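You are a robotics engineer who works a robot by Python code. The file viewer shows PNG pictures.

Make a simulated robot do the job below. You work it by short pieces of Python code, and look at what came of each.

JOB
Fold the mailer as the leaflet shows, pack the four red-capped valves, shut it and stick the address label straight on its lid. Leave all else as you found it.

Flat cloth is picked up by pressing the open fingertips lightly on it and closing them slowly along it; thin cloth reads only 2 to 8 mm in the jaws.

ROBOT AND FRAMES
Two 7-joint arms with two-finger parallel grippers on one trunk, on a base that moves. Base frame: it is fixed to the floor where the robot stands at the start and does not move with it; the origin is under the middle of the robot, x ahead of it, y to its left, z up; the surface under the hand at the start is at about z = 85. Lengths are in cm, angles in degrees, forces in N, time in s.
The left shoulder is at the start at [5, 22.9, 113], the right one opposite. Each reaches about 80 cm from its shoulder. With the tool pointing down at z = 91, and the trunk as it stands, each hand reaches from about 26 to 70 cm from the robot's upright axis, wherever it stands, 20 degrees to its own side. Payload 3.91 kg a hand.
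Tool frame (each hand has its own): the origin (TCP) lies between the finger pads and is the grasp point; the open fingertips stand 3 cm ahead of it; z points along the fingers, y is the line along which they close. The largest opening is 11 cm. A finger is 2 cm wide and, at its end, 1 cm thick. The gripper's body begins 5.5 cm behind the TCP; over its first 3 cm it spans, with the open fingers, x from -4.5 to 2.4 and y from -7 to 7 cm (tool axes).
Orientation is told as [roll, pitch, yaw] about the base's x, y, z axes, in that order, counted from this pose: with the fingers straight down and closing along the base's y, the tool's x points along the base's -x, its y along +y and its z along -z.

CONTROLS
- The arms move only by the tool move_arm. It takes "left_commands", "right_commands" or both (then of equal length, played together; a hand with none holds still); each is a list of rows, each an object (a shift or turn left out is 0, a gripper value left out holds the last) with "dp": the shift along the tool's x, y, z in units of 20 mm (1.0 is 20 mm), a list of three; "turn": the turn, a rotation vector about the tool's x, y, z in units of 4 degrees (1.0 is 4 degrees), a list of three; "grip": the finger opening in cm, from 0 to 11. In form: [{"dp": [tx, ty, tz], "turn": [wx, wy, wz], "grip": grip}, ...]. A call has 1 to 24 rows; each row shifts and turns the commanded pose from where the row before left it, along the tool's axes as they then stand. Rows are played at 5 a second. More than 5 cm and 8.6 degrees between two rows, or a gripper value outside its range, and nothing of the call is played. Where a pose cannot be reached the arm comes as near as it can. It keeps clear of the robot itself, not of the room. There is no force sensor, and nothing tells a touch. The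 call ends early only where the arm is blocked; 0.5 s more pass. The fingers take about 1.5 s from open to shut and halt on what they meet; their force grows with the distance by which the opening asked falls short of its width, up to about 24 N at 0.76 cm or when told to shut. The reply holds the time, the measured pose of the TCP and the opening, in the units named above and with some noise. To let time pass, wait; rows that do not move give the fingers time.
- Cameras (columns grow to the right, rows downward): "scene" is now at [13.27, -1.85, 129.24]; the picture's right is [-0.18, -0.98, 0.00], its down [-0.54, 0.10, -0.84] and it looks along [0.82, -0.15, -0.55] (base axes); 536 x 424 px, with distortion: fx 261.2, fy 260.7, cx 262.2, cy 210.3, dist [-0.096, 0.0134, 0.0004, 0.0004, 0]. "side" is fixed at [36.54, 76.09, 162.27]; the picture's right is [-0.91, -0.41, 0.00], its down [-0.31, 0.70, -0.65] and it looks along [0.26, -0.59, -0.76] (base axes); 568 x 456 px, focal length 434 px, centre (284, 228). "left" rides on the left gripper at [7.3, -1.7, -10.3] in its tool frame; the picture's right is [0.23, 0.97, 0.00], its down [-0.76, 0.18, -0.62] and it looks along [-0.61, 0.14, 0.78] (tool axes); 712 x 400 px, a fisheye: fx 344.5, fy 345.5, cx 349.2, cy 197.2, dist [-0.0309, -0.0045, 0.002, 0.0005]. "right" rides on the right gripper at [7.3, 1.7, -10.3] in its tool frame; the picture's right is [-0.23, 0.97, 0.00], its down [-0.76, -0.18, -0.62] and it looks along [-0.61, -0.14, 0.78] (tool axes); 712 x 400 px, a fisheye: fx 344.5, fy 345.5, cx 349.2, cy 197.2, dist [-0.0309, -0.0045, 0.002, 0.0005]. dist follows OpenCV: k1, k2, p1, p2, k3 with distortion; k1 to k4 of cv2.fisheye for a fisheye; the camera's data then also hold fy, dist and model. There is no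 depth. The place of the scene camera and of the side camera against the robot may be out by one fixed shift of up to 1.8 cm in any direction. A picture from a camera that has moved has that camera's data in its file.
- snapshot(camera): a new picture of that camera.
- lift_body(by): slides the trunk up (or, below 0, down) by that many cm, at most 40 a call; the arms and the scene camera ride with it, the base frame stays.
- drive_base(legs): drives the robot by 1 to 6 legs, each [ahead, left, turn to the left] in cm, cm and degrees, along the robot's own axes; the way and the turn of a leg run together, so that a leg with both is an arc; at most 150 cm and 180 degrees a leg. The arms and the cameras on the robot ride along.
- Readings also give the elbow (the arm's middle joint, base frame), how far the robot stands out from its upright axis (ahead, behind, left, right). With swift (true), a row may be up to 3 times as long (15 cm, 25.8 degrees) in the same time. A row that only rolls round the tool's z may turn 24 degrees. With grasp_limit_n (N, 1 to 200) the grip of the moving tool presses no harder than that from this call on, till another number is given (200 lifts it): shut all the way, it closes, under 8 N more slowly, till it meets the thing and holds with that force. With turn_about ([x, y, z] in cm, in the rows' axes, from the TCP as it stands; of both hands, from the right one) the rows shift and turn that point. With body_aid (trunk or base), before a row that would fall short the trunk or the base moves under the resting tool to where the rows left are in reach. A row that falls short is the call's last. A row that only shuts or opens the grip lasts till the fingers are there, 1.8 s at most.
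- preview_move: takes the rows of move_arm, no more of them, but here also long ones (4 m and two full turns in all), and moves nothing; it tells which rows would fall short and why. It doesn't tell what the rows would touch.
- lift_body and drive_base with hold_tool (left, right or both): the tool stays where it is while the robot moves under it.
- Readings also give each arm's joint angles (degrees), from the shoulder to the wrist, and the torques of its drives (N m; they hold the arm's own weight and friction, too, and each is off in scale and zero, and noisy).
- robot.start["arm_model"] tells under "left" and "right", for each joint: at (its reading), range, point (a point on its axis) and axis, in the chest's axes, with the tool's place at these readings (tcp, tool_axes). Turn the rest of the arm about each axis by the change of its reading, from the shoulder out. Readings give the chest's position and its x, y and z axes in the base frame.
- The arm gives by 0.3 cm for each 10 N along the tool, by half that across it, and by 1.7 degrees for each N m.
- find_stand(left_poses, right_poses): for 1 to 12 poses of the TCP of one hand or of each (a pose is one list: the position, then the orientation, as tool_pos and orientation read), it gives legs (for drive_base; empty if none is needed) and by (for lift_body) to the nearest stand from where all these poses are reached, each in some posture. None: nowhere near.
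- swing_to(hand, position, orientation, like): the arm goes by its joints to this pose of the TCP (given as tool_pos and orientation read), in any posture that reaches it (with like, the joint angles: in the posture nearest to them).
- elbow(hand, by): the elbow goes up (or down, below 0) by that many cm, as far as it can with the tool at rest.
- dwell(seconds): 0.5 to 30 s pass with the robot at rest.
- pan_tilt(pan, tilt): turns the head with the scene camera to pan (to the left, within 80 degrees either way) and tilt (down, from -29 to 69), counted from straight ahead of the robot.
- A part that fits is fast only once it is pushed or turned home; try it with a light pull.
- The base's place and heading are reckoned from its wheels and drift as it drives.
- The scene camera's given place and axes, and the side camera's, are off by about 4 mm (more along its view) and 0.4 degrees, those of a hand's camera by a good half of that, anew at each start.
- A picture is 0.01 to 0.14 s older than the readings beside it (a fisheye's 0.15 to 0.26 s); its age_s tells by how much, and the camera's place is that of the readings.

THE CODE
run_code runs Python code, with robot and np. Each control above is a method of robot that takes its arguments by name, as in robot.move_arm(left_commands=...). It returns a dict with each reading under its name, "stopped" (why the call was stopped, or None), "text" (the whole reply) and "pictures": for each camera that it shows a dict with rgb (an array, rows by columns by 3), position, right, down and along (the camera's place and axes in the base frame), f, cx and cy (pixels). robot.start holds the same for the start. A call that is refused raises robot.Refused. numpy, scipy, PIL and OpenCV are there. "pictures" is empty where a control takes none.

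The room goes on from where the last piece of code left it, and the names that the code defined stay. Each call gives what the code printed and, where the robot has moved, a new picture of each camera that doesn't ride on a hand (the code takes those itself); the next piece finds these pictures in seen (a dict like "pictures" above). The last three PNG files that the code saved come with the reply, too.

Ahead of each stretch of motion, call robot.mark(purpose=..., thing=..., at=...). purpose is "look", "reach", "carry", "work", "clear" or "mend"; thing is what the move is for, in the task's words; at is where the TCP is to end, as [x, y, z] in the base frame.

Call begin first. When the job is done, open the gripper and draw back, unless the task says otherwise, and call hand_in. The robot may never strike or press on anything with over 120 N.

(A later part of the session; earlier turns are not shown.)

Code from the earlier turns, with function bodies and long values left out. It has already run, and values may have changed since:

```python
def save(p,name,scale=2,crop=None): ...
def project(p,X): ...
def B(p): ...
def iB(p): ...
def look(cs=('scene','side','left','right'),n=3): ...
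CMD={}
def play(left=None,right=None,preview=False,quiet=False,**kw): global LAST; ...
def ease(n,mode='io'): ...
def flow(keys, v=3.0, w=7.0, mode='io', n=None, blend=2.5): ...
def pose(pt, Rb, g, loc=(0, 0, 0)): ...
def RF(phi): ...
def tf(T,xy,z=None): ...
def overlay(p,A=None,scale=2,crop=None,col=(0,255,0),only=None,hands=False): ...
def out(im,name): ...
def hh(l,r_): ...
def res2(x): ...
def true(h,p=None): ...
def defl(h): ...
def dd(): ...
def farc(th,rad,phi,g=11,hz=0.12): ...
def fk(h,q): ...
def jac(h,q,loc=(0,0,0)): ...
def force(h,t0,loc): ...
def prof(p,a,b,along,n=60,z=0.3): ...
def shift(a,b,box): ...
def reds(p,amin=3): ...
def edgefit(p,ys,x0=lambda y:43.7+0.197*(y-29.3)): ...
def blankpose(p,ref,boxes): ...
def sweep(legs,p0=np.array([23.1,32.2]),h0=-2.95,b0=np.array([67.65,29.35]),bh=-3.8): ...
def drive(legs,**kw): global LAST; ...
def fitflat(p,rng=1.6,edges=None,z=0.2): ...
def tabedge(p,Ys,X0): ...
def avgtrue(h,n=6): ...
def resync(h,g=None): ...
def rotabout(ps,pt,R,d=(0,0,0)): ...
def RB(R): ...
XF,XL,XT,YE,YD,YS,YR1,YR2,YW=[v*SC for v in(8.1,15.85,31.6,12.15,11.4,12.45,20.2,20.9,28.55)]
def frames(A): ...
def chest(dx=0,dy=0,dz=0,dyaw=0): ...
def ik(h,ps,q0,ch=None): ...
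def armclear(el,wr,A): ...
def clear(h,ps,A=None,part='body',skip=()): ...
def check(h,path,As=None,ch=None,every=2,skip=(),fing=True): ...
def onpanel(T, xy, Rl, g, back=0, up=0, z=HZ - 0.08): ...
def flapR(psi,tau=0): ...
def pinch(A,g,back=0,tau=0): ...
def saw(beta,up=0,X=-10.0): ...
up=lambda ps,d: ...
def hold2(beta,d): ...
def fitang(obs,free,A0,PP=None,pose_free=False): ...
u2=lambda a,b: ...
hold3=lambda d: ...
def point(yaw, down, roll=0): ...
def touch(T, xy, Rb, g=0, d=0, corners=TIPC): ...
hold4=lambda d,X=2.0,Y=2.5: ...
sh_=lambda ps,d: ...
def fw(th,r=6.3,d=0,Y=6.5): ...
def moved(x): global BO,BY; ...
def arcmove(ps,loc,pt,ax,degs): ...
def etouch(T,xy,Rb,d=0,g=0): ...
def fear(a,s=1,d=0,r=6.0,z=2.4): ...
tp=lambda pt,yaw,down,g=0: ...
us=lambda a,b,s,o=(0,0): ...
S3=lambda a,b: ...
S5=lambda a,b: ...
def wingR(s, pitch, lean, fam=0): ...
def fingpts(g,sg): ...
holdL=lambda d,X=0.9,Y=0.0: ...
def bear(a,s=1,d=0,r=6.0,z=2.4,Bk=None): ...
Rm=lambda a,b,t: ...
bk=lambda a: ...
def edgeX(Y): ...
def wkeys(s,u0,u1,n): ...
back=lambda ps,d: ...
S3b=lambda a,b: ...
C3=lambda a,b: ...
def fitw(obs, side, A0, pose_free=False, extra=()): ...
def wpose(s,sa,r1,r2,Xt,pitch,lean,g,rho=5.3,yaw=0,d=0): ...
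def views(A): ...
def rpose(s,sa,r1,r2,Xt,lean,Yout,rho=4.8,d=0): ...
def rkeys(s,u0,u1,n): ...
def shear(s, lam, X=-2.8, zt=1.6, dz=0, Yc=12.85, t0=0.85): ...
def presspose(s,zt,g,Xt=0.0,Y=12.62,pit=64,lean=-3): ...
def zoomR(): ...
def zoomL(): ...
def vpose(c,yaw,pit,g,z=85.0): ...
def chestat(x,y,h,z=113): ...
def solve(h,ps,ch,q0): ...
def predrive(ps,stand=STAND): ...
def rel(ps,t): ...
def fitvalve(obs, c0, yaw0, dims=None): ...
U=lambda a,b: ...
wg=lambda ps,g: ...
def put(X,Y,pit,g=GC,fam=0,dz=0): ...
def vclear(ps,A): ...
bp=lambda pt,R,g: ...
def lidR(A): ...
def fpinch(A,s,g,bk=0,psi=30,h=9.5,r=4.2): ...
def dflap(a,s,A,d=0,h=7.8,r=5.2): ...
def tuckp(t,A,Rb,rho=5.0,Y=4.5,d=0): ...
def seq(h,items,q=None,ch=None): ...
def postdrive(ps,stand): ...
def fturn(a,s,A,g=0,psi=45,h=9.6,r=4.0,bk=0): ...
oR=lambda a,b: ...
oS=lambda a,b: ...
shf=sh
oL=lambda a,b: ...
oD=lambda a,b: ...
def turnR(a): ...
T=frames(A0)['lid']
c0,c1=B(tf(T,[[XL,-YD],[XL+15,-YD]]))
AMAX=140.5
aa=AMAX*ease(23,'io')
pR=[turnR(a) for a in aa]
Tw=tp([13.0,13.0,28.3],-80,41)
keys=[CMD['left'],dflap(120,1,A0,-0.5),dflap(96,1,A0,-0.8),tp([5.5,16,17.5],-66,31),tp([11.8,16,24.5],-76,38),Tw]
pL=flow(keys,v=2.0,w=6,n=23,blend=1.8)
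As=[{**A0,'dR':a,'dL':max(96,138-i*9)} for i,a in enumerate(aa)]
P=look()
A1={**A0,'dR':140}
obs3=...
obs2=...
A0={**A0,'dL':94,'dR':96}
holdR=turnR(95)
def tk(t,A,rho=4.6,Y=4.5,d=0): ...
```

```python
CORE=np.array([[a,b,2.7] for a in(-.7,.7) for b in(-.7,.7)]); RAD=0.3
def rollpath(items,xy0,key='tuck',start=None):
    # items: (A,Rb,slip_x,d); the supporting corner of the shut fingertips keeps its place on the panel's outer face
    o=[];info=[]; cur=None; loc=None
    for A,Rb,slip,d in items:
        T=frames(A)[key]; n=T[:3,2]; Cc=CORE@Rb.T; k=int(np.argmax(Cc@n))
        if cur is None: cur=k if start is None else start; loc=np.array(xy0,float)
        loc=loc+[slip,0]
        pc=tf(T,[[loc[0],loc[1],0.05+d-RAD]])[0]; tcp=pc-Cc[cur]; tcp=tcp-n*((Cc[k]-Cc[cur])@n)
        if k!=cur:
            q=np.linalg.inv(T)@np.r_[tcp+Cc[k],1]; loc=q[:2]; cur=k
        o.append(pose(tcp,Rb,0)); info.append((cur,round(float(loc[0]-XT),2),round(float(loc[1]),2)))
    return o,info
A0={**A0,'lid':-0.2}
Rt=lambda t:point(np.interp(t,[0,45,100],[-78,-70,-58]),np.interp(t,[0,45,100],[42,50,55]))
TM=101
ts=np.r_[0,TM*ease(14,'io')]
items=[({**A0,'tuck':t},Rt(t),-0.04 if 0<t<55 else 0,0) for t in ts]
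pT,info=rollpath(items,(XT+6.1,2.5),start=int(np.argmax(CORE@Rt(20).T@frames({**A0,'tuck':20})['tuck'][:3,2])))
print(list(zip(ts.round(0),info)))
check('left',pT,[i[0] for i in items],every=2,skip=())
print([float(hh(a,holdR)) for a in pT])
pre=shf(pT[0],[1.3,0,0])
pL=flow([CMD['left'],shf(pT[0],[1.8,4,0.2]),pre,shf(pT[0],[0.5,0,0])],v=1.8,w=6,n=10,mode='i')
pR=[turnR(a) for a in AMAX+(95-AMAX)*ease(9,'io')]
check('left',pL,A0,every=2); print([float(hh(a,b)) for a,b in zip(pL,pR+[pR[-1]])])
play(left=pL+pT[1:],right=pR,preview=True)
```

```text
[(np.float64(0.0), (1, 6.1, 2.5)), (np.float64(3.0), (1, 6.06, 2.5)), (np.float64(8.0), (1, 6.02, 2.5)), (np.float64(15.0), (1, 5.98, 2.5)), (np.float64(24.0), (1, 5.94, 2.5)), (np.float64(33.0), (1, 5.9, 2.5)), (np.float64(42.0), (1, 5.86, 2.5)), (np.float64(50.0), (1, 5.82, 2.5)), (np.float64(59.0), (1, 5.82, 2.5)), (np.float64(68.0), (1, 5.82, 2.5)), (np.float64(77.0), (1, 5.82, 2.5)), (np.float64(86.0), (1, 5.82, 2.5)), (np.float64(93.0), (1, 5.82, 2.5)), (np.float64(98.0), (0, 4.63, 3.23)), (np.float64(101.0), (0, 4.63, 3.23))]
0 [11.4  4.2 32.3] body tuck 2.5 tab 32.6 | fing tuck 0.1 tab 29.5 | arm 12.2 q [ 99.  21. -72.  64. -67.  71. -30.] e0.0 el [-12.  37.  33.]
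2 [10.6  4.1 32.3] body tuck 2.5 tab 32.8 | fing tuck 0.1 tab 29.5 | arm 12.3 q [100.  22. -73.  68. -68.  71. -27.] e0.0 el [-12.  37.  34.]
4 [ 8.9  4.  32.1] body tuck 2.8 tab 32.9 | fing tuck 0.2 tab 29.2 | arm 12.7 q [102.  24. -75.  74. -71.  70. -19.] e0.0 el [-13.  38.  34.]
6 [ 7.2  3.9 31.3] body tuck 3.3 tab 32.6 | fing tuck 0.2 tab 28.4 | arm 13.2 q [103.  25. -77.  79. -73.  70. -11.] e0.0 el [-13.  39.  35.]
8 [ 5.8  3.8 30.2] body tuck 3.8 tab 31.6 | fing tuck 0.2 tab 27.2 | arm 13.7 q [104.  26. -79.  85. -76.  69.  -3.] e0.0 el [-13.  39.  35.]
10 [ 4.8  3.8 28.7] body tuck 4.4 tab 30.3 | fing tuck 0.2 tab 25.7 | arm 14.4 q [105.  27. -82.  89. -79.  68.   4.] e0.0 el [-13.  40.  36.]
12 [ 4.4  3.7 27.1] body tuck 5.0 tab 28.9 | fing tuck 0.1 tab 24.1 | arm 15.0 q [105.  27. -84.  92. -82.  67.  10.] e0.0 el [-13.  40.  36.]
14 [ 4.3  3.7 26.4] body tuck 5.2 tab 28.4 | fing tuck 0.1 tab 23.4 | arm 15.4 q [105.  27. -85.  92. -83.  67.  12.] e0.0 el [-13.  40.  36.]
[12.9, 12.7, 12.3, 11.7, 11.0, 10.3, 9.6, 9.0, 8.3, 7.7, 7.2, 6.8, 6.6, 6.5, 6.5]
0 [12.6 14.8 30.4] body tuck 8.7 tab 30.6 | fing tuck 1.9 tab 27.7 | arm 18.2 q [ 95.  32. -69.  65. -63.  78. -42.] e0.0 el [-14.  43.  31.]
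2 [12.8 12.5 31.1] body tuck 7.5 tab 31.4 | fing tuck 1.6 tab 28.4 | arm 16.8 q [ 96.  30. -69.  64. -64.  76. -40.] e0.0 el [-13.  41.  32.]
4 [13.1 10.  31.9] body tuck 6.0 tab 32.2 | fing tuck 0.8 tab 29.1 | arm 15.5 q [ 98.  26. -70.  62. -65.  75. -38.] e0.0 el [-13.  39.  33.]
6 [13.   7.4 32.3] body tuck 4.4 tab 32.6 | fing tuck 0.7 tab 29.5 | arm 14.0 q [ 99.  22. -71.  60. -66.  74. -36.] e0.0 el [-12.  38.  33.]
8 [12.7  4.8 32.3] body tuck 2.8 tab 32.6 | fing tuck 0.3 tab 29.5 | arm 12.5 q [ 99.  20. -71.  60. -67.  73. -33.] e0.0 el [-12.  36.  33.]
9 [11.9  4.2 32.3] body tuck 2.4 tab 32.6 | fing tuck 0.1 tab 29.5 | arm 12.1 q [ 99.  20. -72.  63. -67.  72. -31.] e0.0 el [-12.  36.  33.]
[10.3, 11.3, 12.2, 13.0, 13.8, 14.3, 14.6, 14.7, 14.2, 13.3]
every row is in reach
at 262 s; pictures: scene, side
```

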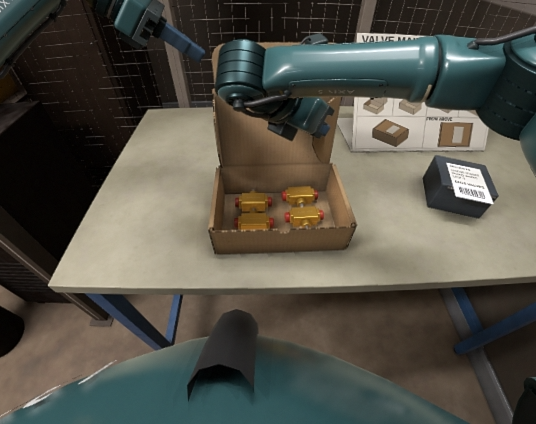

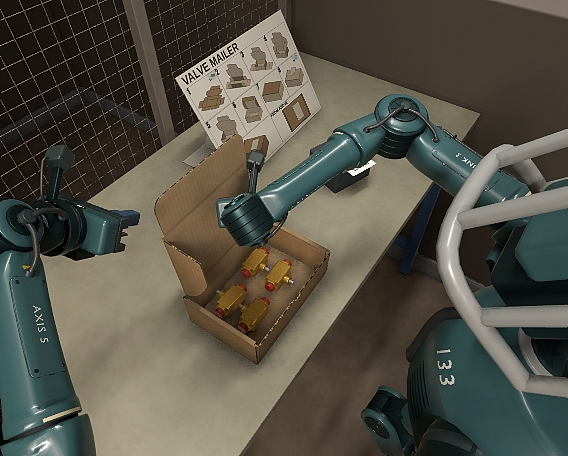

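```python
pL=flow([CMD['left'],shf(pT[0],[2.6,5,0.2]),shf(pT[0],[2.0,0.8,0]),shf(pT[0],[0.7,0,0])],v=1.8,w=6,n=10,mode='i')
robot.mark(purpose='reach',thing='tuck flap of the lid',at=list(map(float,pL[-1][0])))
r=play(left=pL,right=pR)
robot.mark(purpose='work',thing='tuck flap of the lid',at=list(map(float,pT[-1][0])))
r=play(left=pT[1:10]); dd()
P=look(); A1={**A0,'tuck':ts[9]}
LID=['lid','dL','dR','tuck']
out(overlay(P['scene'],A1,4,(150,30,400,260)),'a.png'); out(overlay(P['side'],A1,3,(100,110,400,400)),'b.png'); out(overlay(P['left'],A1,1.5,only=LID),'c.png')
```

```text
t 264.7 stopped None chest z 113.05
  left box [12.28  4.12 32.31] err [ 0.16 -0.03  0.06] rot err [-0.18 -0.11 -0.18] gap 0.0 q [ 99.  19. -71.  61. -67.  72. -32.] elb [-12.  36.  33.]
  right box [  2.99 -10.59  19.27] err [-0.03  0.03  0.27] rot err [ 0.34 -0.22 -0.05] gap 0.21 q [ 111.   41. -107.  122. -129.   78.   92.] elb [-21. -37.  37.]
t 266.9 stopped None chest z 113.03
  left box [ 5.18  3.92 29.55] err [-0.09  0.13  0.1 ] rot err [-0.29 -0.57  0.22] gap 0.0 q [105.  27. -81.  87. -77.  68.   0.] elb [-14.  40.  36.]
  right box [  2.97 -10.72  19.15] err [-0.05 -0.09  0.15] rot err [ 0.37 -0.52  0.02] gap 0.21 q [ 111.   41. -107.  123. -129.   78.   93.] elb [-21. -37.  36.]
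left defl [0.08 0.16 0.05] [-0.47 -0.53  0.17] tq [10.45, 0.17, 4.24, -0.08, 0.32, 0.01, -0.07]
right defl [ 0.15 -0.22  0.14] [ 0.15 -0.48 -0.11] tq [10.61, -1.88, 4.74, -1.1, -0.42, -0.52, -0.33]
at 267 s; pictures: scene, side, a.png, b.png, c.png
```

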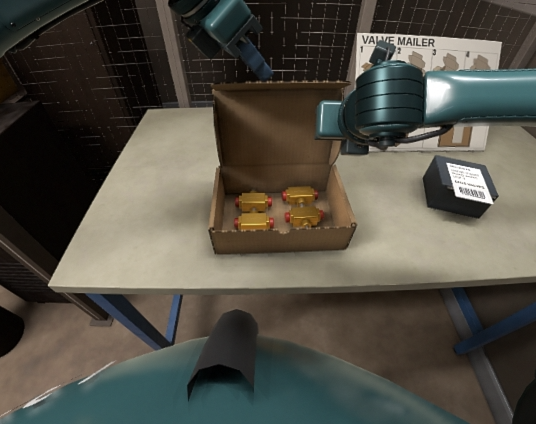

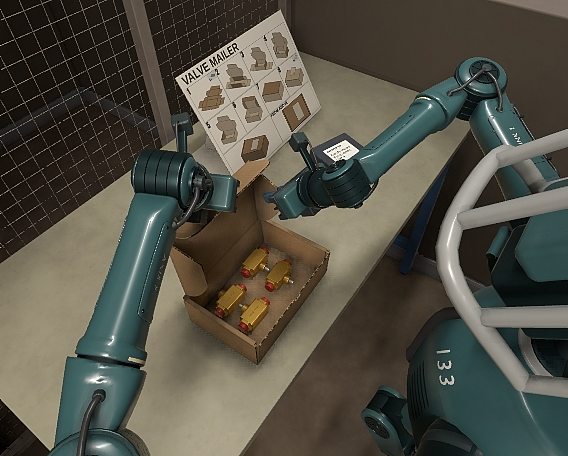

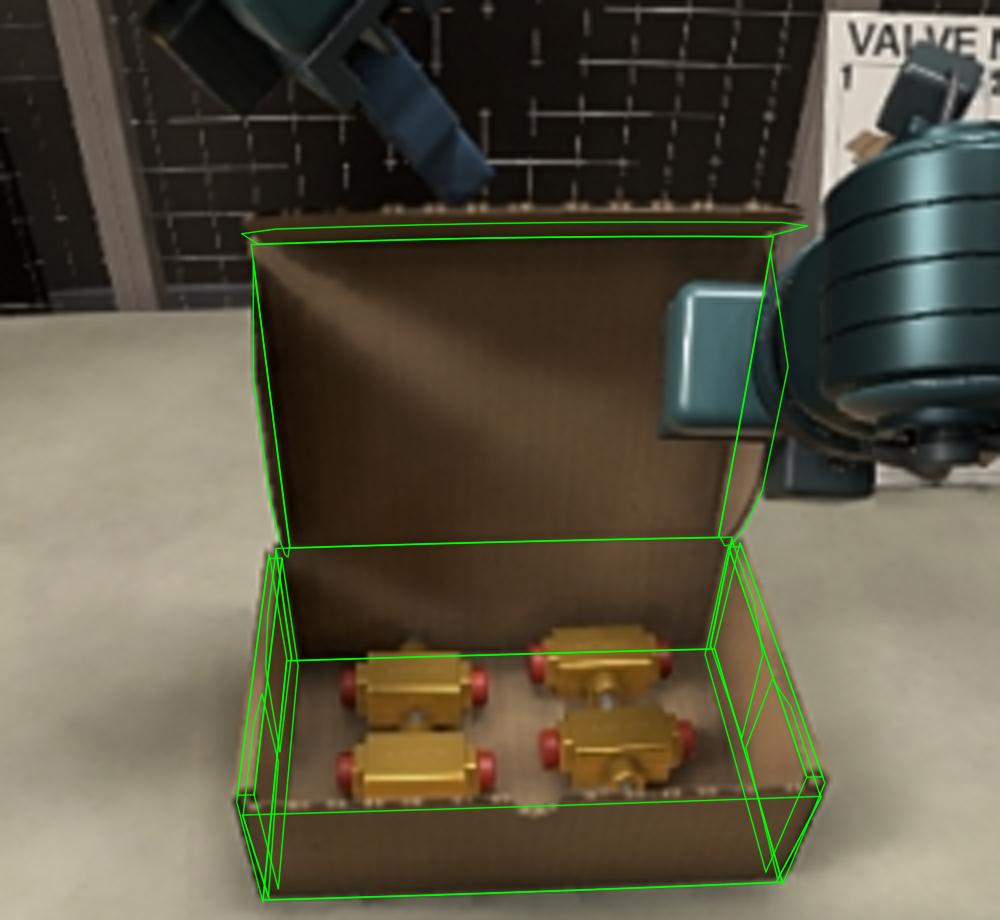

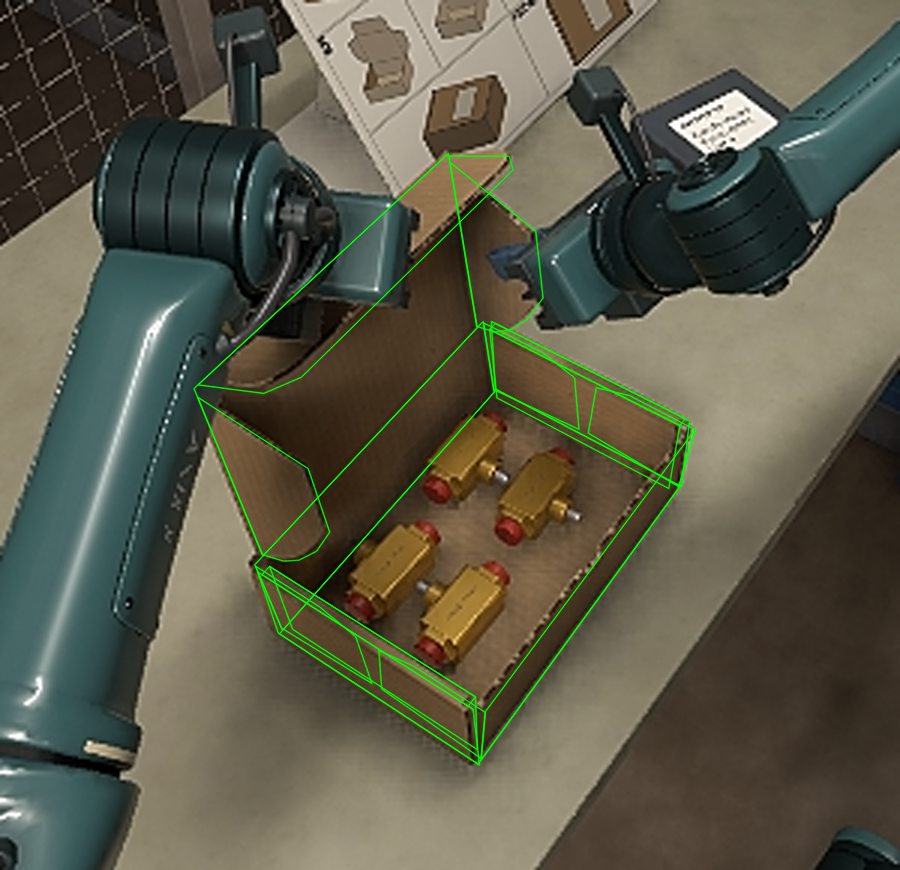

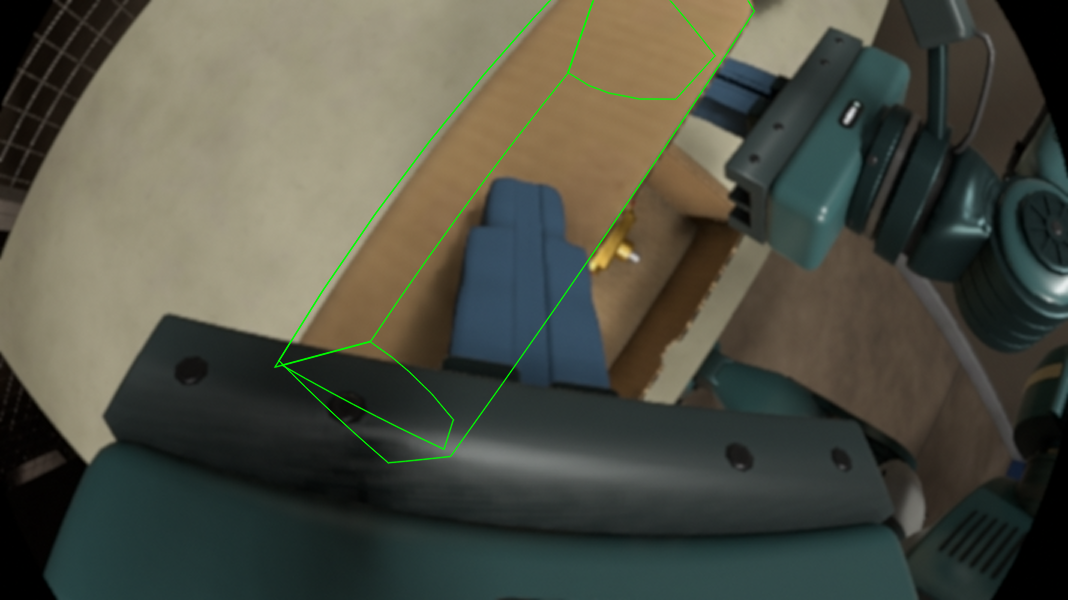

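```python
r=play(left=pT[10:]); dd()
P=look(); A1={**A0,'tuck':98}
save(P['scene'],'a.png',5,(170,35,390,260)); save(P['side'],'b.png',5,(140,120,350,380)); out(overlay(P['right'],A1,1.5,only=LID),'c.png')
```

```text
t 268.2 stopped None chest z 113.03
  left box [ 4.49  3.78 26.56] err [0.14 0.09 0.13] rot err [ 0.17 -0.47  0.09] gap 0.0 q [106.  27. -85.  92. -83.  67.  12.] elb [-13.  40.  36.]
  right box [  2.98 -10.72  19.16] err [-0.04 -0.1   0.16] rot err [ 0.37 -0.52  0.02] gap 0.21 q [ 111.   41. -107.  123. -129.   78.   93.] elb [-21. -37.  36.]
left defl [0.16 0.02 0.09] [-0.08 -0.55  0.15] tq [11.21, -0.44, 4.21, -0.79, 0.34, 0.13, 0.04]
right defl [ 0.16 -0.22  0.14] [ 0.17 -0.43 -0.09] tq [9.99, -1.97, 4.87, -0.89, -0.46, -0.53, -0.32]
at 268 s; pictures: scene, side, a.png, b.png, c.png
```

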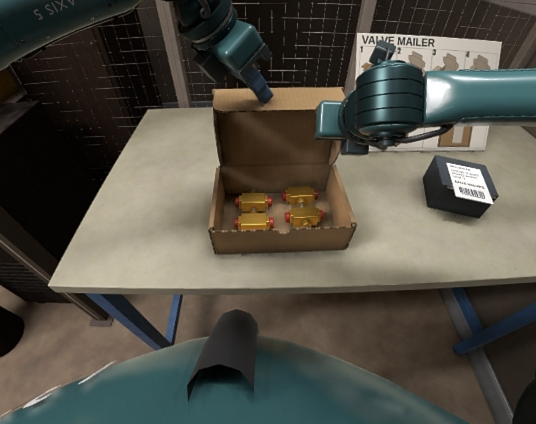

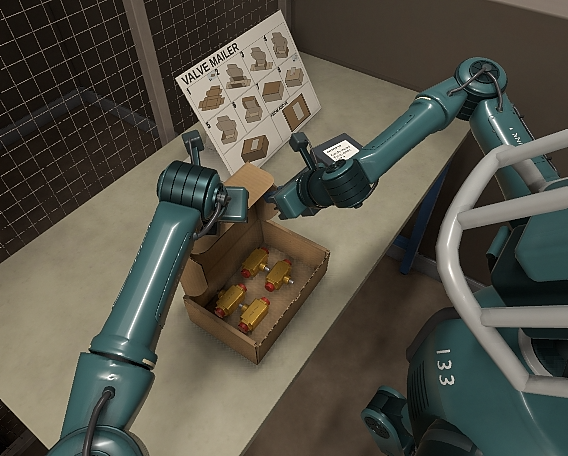

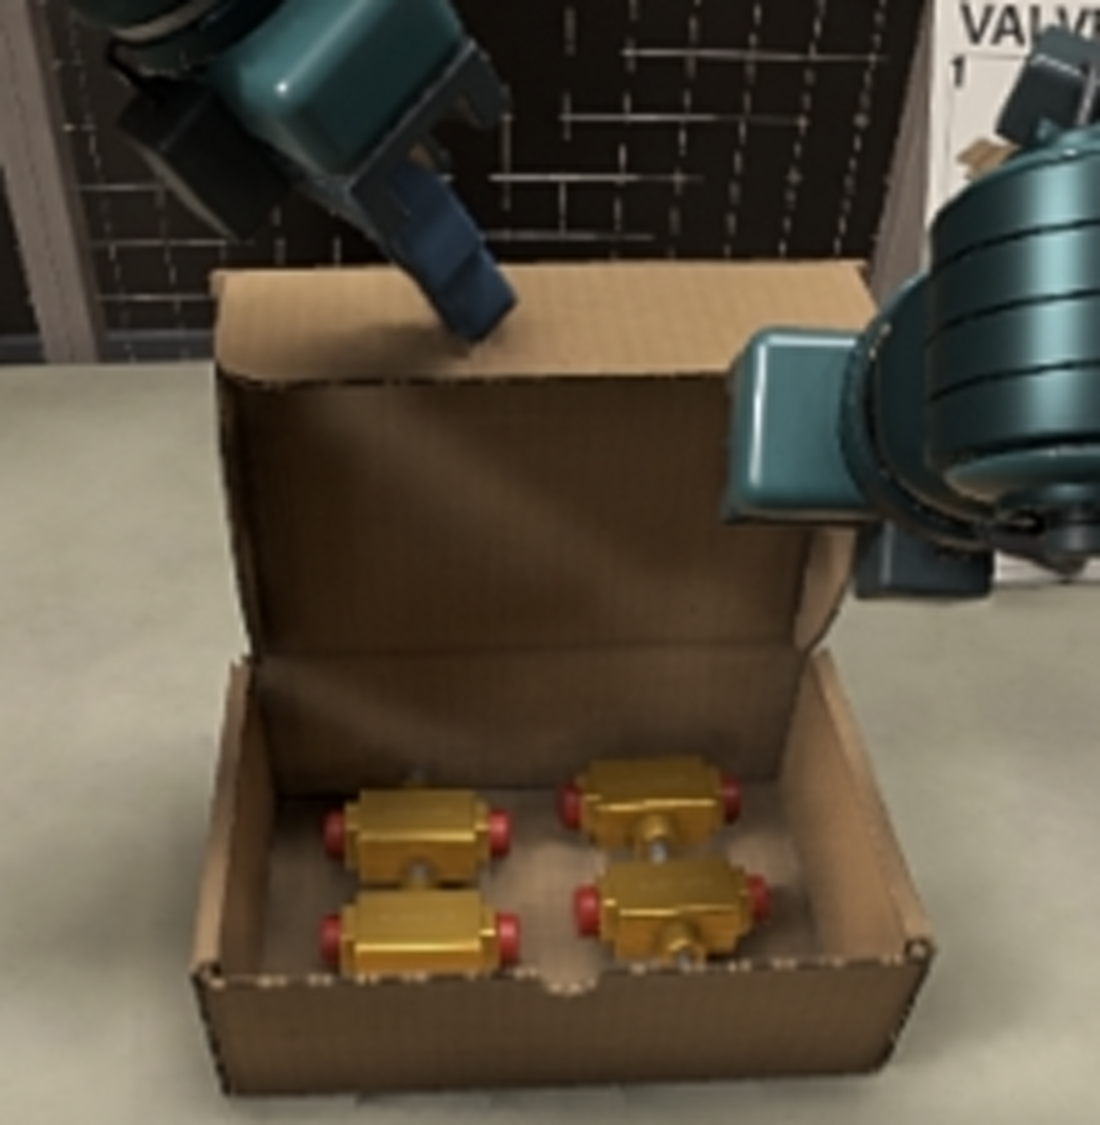

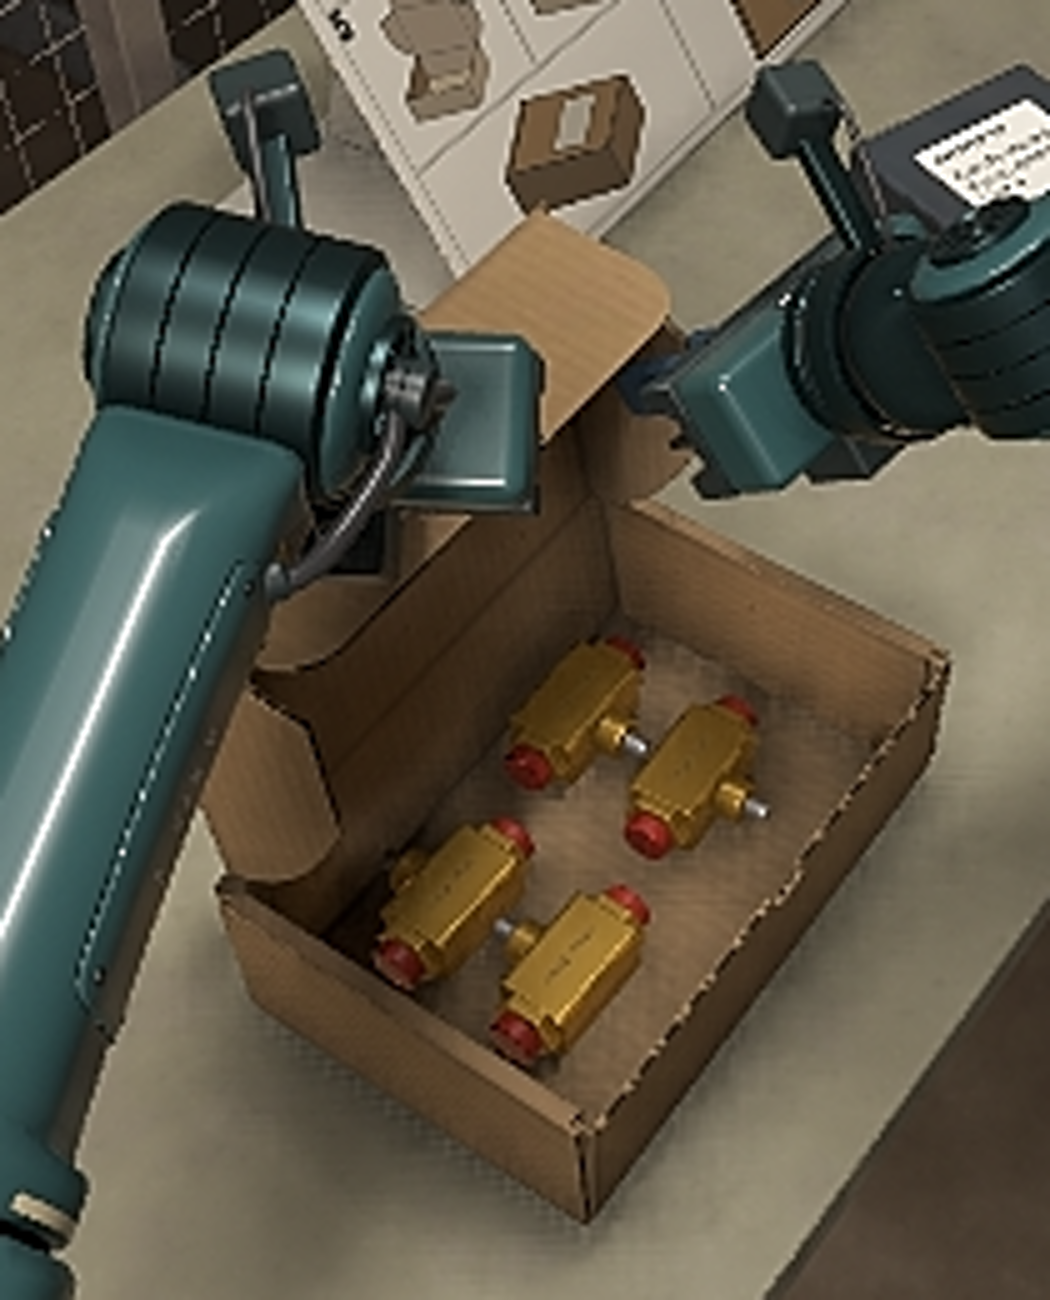

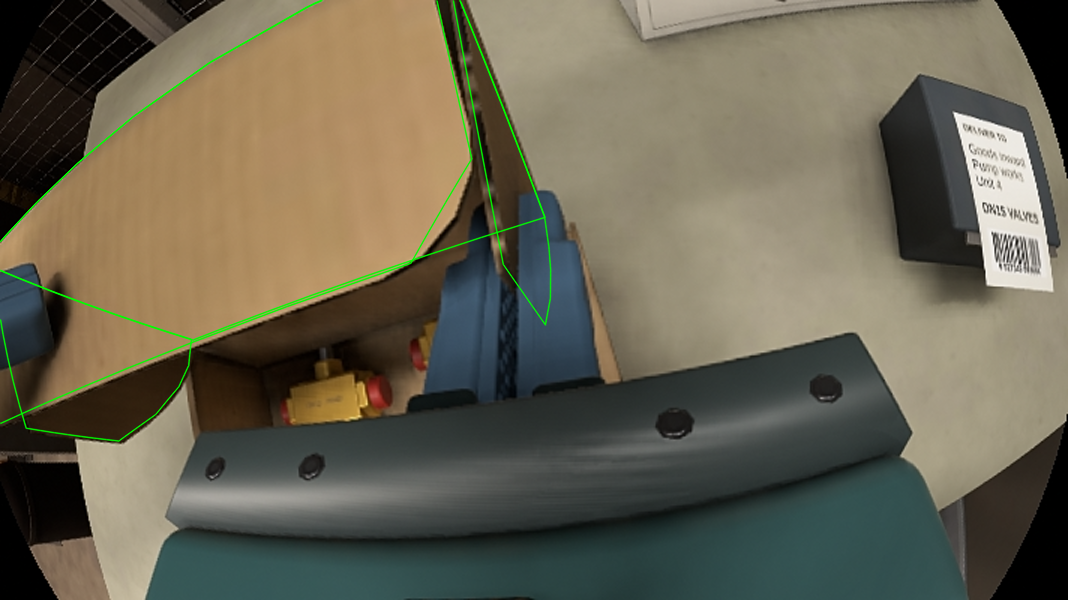

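```python
PLab=look(n=8)
def edgerow(cam,A,key,X,z,col,s,off):
    Q=tf(frames(A)[key],[[X,y,z] for y in np.linspace(-11,11,23)]); uv=(project(P[cam],B(Q))-off+.5)*s-.5
    i=np.argsort(uv[:,0]); return np.interp(col,uv[i,0],uv[i,1])
print('crease',edgerow('scene',A1,'tuck',XT,0.05,550,5,(170,35)),'real 264')
for t in (94,97,100,103): print(t,edgerow('scene',{**A1,'tuck':t},'tuck',XT+7.28,0.05,550,5,(170,35)),'real 375')
Tt=frames({**A0,'tuck':98})['tuck']; tl=true('left'); 
print([ (np.linalg.inv(Tt)@np.r_[iB(tl[0]+tl[1]@c),1])[:3].round(2)-[XT,0,0] for c in CORE])
```

```text
crease 267.54113160958 real 264
94 359.9703906044592 real 375
97 371.5030894232231 real 375
100 382.58634593228794 real 375
103 393.18672053168694 real 375
[array([ 4.45,  3.26, -0.1 ]), array([ 5.64,  2.51, -0.16]), array([ 3.8 ,  2.29, -0.87]), array([ 4.99,  1.54, -0.93])]
at 268 s; pictures: none, as the robot has not moved
```

```python
A0={**A0,'tuck':101,'lid':-0.2}
r0=wg(CMD['right'],2.2)
waitR=tp([1.5,-16,22.5],50,45,0)
pRel=flow([r0,back(r0,4.6),(B([-2.2,-14,23.5]),Rm(r0[1],waitR[1],0.45),1.2),waitR],v=2.2,w=7)
print(len(pRel)); check('right',pRel,A0,every=1)
def Rl(l): return point(np.interp(l,[0,75],[-58,-52]),np.interp(l,[0,75],[55,30]),np.interp(l,[0,25,75],[0,0,ROLL]))
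for ROLL in (25,-25):
    ls=np.linspace(-0.2,75,16)
    items=[({**A0,'lid':l},Rl(l),0,0) for l in ls]
    pC,info=rollpath(items,(XT+4.63,3.23),start=0); print(ROLL,info[::3],np.abs(pC[0][0]-CMD['left'][0]).max())
    check('left',pC,[i[0] for i in items],every=3,skip=())
```

```text
14
0 [  2.6 -10.6  19.4] body tuck 2.7 tab 19.3 | fing dR 0.9 tab 16.6 | arm 12.7 q [ 112.   41. -107.  123. -128.   78.   93.] e0.0 el [-21. -37.  37.]
1 [  1.7 -10.5  20.1] body tuck 3.9 tab 20.1 | fing dR 0.9 tab 17.4 | arm 13.8 q [ 113.   42. -106.  125. -127.   80.   93.] e0.0 el [-21. -37.  37.]
2 [  0.6 -10.4  21.1] body tuck 5.4 tab 21.1 | fing dR 1.0 tab 18.3 | arm 15.3 q [ 114.   42. -105.  127. -125.   81.   93.] e0.0 el [-22. -38.  38.]
3 [ -0.4 -10.7  21.9] body tuck 7.0 tab 21.9 | fing dR 1.0 tab 19.2 | arm 16.7 q [ 116.   45. -104.  129. -123.   79.   89.] e0.0 el [-23. -39.  38.]
4 [ -1.1 -11.5  22.5] body tuck 8.1 tab 22.5 | fing dR 1.2 tab 19.7 | arm 17.6 q [ 117.   50. -104.  131. -122.   75.   83.] e0.0 el [-24. -40.  37.]
5 [ -1.5 -12.4  22.9] body tuck 8.9 tab 23.0 | fing dR 1.7 tab 20.1 | arm 18.5 q [ 117.   55. -104.  132. -119.   69.   74.] e0.0 el [-27. -42.  37.]
6 [ -1.8 -13.3  23.2] body tuck 9.8 tab 23.4 | fing dR 2.4 tab 20.4 | arm 19.3 q [ 118.   60. -103.  132. -115.   64.   63.] e0.0 el [-29. -44.  36.]
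7 [ -1.9 -14.2  23.5] body tuck 10.4 tab 23.8 | fing dR 2.9 tab 20.7 | arm 20.0 q [ 118.   64. -103.  130. -109.   59.   52.] e0.0 el [-30. -45.  35.]
8 [ -1.6 -14.9  23.8] body tuck 10.9 tab 24.2 | fing dR 3.2 tab 21.0 | arm 20.5 q [ 118.   67. -103.  128. -102.   55.   39.] e0.0 el [-31. -45.  34.]
9 [ -1.1 -15.6  24. ] body tuck 11.2 tab 24.5 | fing dR 3.5 tab 21.2 | arm 20.8 q [ 118.   68. -103.  124.  -93.   52.   25.] e0.0 el [-32. -46.  34.]
10 [ -0.7 -16.4  24.2] body tuck 11.6 tab 24.8 | fing dR 3.9 tab 21.4 | arm 21.1 q [ 117.   69. -102.  120.  -84.   52.   12.] e0.0 el [-32. -46.  33.]
11 [ -0.3 -17.   24.4] body tuck 12.0 tab 25.1 | fing dR 4.3 tab 21.6 | arm 21.4 q [ 116.   69. -101.  116.  -77.   52.    0.] e0.0 el [-32. -46.  33.]
12 [ -0.  -17.4  24.6] body tuck 12.2 tab 25.2 | fing dR 4.6 tab 21.7 | arm 21.6 q [ 115.   69. -100.  113.  -72.   54.   -7.] e0.0 el [-32. -46.  33.]
13 [  0.1 -17.6  24.6] body tuck 12.3 tab 25.3 | fing dR 4.8 tab 21.8 | arm 21.8 q [ 114.   69. -100.  112.  -69.   54.  -11.] e0.0 el [-32. -46.  33.]
25 [(0, 4.63, 3.23), (0, 4.63, 3.23), (0, 4.63, 3.23), (0, 4.63, 3.23), (0, 4.63, 3.23), (0, 4.63, 3.23)] 0.00480481042819747
0 [ 4.3  3.7 26.4] body tuck 5.2 tab 28.4 | fing tuck 0.1 tab 23.4 | arm 15.4 q [105.  27. -85.  92. -83.  67.  12.] e0.0 el [-14.  40.  36.]
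3 [ 0.2  3.8 24.9] body tuck 4.6 tab 26.3 | fing tuck 0.2 tab 22.0 | arm 15.2 q [105.  33. -86. 107. -90.  60.  24.] e0.0 el [-15.  43.  35.]
6 [-3.4  4.  22.4] body tuck 4.0 tab 22.9 | fing tuck 0.2 tab 19.5 | arm 14.7 q [ 103.   37.  -88.  119. -102.   55.   34.] e0.0 el [-16.  45.  34.]
9 [-6.4  4.1 19. ] body tuck 3.0 tab 18.3 | fing tuck 0.2 tab 16.2 | arm 13.6 q [  98.   40.  -92.  130. -119.   51.   41.] e0.0 el [-16.  46.  32.]
12 [-8.4  4.3 14.9] body lid 2.0 tab 13.2 | fing tuck 0.1 tab 12.1 | arm 12.6 q [  90.   41.  -96.  136. -140.   51.   45.] e0.0 el [-16.  47.  28.]
15 [-9.4  4.4 10.5] body lid 1.0 tab 7.7 | fing tuck 0.1 tab 7.8 | arm 11.7 q [  80.   42. -100.  137. -162.   50.   45.] e0.0 el [-17.  47.  24.]
-25 [(0, 4.63, 3.23), (0, 4.63, 3.23), (0, 4.63, 3.23), (0, 4.63, 3.23), (2, 3.33, 2.72), (2, 3.33, 2.72)] 0.00480481042819747
0 [ 4.3  3.7 26.4] body tuck 5.2 tab 28.4 | fing tuck 0.1 tab 23.4 | arm 15.4 q [105.  27. -85.  92. -83.  67.  12.] e0.0 el [-14.  40.  36.]
3 [ 0.2  3.8 24.9] body tuck 4.6 tab 26.3 | fing tuck 0.2 tab 22.0 | arm 15.2 q [105.  33. -86. 107. -90.  60.  24.] e0.0 el [-15.  43.  35.]
6 [-3.4  4.  22.4] body tuck 4.0 tab 23.0 | fing tuck 0.2 tab 19.6 | arm 14.7 q [ 102.   37.  -88.  119. -102.   55.   39.] e0.0 el [-16.  45.  34.]
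9 [-6.1  4.2 19.2] body tuck 3.2 tab 18.5 | fing tuck 0.1 tab 16.3 | arm 13.5 q [  97.   40.  -90.  129. -118.   52.   59.] e0.0 el [-16.  46.  31.]
12 [-8.2  4.2 15.3] body lid 2.1 tab 13.5 | fing tuck 0.2 tab 12.6 | arm 12.6 q [  86.   41.  -91.  136. -138.   53.   76.] e0.0 el [-16.  47.  26.]
15 [-9.4  4.1 11.2] body lid 1.3 tab 8.2 | fing tuck 0.1 tab 8.5 | arm 11.9 q [  73.   42.  -91.  138. -158.   53.   88.] e0.0 el [-18.  47.  21.]
at 268 s; pictures: none, as the robot has not moved
```

```python
def mkC(h,d,ro,ls):
    Rl=lambda l:point(np.interp(l,[0,75],[-58,h]),np.interp(l,[0,75],[55,d]),np.interp(l,[0,20,75],[0,0,ro]))
    items=[({**A0,'lid':l},Rl(l),0,0) for l in ls]
    pC,info=rollpath(items,(XT+4.63,3.23),start=0); return pC,info,items
for h,d,ro in ((-50,36,32),(-46,36,36),(-48,40,38),(-44,40,40)):
    pC,info,items=mkC(h,d,ro,ls)
    T=frames(items[-1][0])['tuck']; print((h,d,ro),info[-1],(items[-1][1].T@T[:3,2]).round(2)); check('left',pC,[i[0] for i in items],every=15)
    print('   F wall',clear('left',pC[-1],items[-1][0],'fing',skip=('tuck','lid')),clear('left',pC[-1],items[-1][0],'body',skip=('tuck','lid')))
Rr_=lambda l:point(np.interp(l,[45,95],[55,50]),np.interp(l,[45,95],[45,50]))
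l2=np.linspace(45,95,11); it2=[({**A0,'lid':l},Rr_(l),0,0) for l in l2]
pD,inf2=rollpath(it2,(XL+13.6,-5),key='lid'); print([(i[0],round(i[1]+XT-XL,1),i[2]) for i in inf2]); check('right',pD,[i[0] for i in it2],every=2)
```

```text
(-50, 36, 32) (0, 4.63, 3.23) [-0.19 -0.78  0.6 ]
0 [ 4.3  3.7 26.4] body tuck 5.2 tab 28.4 | fing tuck 0.1 tab 23.4 | arm 15.4 q [105.  27. -85.  92. -83.  67.  12.] e0.0 el [-14.  40.  36.]
15 [-9.4  4.2 10.6] body lid 1.0 tab 8.4 | fing tuck 0.1 tab 7.7 | arm 11.9 q [  87.   39. -102.  137. -153.   54.   40.] e0.0 el [-15.  45.  26.]
   F wall F 0.1 tab 7.7 dL 1.6 tab 8.4
(-46, 36, 36) (0, 4.63, 3.23) [-0.19 -0.74  0.64]
0 [ 4.3  3.7 26.4] body tuck 5.2 tab 28.4 | fing tuck 0.1 tab 23.4 | arm 15.4 q [105.  27. -85.  92. -83.  67.  12.] e0.0 el [-14.  40.  36.]
15 [-9.5  4.1 10.5] body lid 1.4 tab 8.2 | fing tuck 0.1 tab 7.6 | arm 12.4 q [  89.   36. -104.  137. -155.   59.   43.] e0.0 el [-15.  44.  27.]
   F wall F 0.2 tab 7.6 dL 2.0 tab 8.2
(-48, 40, 38) (0, 4.63, 3.23) [-0.21 -0.77  0.6 ]
0 [ 4.3  3.7 26.4] body tuck 5.2 tab 28.4 | fing tuck 0.1 tab 23.4 | arm 15.4 q [105.  27. -85.  92. -83.  67.  12.] e0.0 el [-14.  40.  36.]
15 [-9.4  4.1 10.6] body lid 1.2 tab 8.8 | fing tuck 0.1 tab 7.6 | arm 12.1 q [  91.   36. -104.  136. -147.   57.   36.] e0.0 el [-15.  44.  28.]
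   F wall F 0.3 tab 7.6 dL 1.7 tab 8.8
(-44, 40, 40) (0, 4.63, 3.23) [-0.18 -0.75  0.64]
0 [ 4.3  3.7 26.4] body tuck 5.2 tab 28.4 | fing tuck 0.1 tab 23.4 | arm 15.4 q [105.  27. -85.  92. -83.  67.  12.] e0.0 el [-14.  40.  36.]
15 [-9.5  3.9 10.6] body lid 1.5 tab 8.8 | fing tuck 0.2 tab 7.6 | arm 12.6 q [  93.   33. -105.  136. -148.   61.   40.] e0.0 el [-14.  43.  29.]
   F wall F 0.2 tab 7.6 dL 2.2 tab 8.8
[(0, 13.6, -5.0), (0, 13.6, -5.0), (0, 13.6, -5.0), (0, 13.6, -5.0), (0, 13.6, -5.0), (0, 13.6, -5.0), (0, 13.6, -5.0), (0, 13.6, -5.0), (0, 13.6, -5.0), (0, 13.6, -5.0), (1, 12.5, -5.9)]
0 [ 0.1 -6.6 21. ] body lid 2.7 tab 21.8 | fing lid 0.1 tab 18.2 | arm 12.4 q [ 112.   54. -105.  115.  -79.   43.    4.] e0.0 el [-25. -42.  35.]
2 [-1.6 -6.5 19.4] body lid 2.9 tab 20.3 | fing lid 0.1 tab 16.6 | arm 12.8 q [ 113.   55. -107.  120.  -84.   42.    9.] e0.0 el [-26. -42.  35.]
4 [-3.1 -6.5 17.6] body lid 3.2 tab 18.5 | fing lid 0.2 tab 14.7 | arm 13.2 q [ 112.   56. -109.  123.  -90.   41.   15.] e0.0 el [-26. -42.  35.]
6 [-4.1 -6.4 15.4] body lid 3.6 tab 16.5 | fing lid 0.1 tab 12.6 | arm 13.6 q [ 111.   56. -111.  126.  -96.   40.   20.] e0.0 el [-26. -43.  34.]
8 [-4.8 -6.4 13.2] body lid 4.1 tab 14.4 | fing lid 0.1 tab 10.3 | arm 14.1 q [ 109.   56. -113.  128. -102.   40.   26.] e0.0 el [-26. -42.  34.]
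10 [-5.  -6.4 10.9] body sR 4.2 tab 12.2 | fing lid 0.1 tab 7.9 | arm 13.9 q [ 106.   55. -114.  128. -108.   39.   30.] e0.0 el [-25. -42.  33.]
at 268 s; pictures: none, as the robot has not moved
```

```python
pRel=flow([r0,back(r0,4.4),(B([-2.0,-13.5,23.2]),Rm(r0[1],waitR[1],0.4),1.4),waitR],v=2.4,w=7.5,n=11)
play(right=pRel,preview=True)
robot.mark(purpose='clear',thing='right dust flap',at=list(map(float,waitR[0])))
play(right=[r0],quiet=True)
r=play(right=pRel); dd()
P=look(); A1={**A0,'tuck':99,'dR':96}
save(P['scene'],'a.png',5,(170,35,390,260)); save(P['side'],'b.png',5,(140,120,350,380)); out(overlay(P['right'],A1,1.5),'c.png')
```

```text
every row is in reach
t 271.7 stopped None chest z 113.18
  left box [ 4.47  3.75 26.4 ] err [ 0.13  0.06 -0.03] rot err [ 0.04 -0.26 -0.18] gap 0.0 q [106.  27. -85.  92. -83.  67.  12.] elb [-14.  39.  36.]
  right box [  0.44 -17.68  24.6 ] err [ 0.31 -0.06 -0.02] rot err [0.33 0.09 0.33] gap 0.0 q [111.  69. -97. 111. -70.  55. -11.] elb [-32. -46.  33.]
left defl [ 0.14  0.03 -0.02] [ 0.09 -0.17 -0.01] tq [10.82, 0.05, 4.71, -1.3, -0.25, -0.33, -0.02]
right defl [ 0.37 -0.04 -0.05] [ 0.04 -0.02  0.39] tq [10.08, -2.91, 6.36, -0.38, -0.01, -0.52, -0.07]
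at 272 s; pictures: scene, side, a.png, b.png, c.png
```

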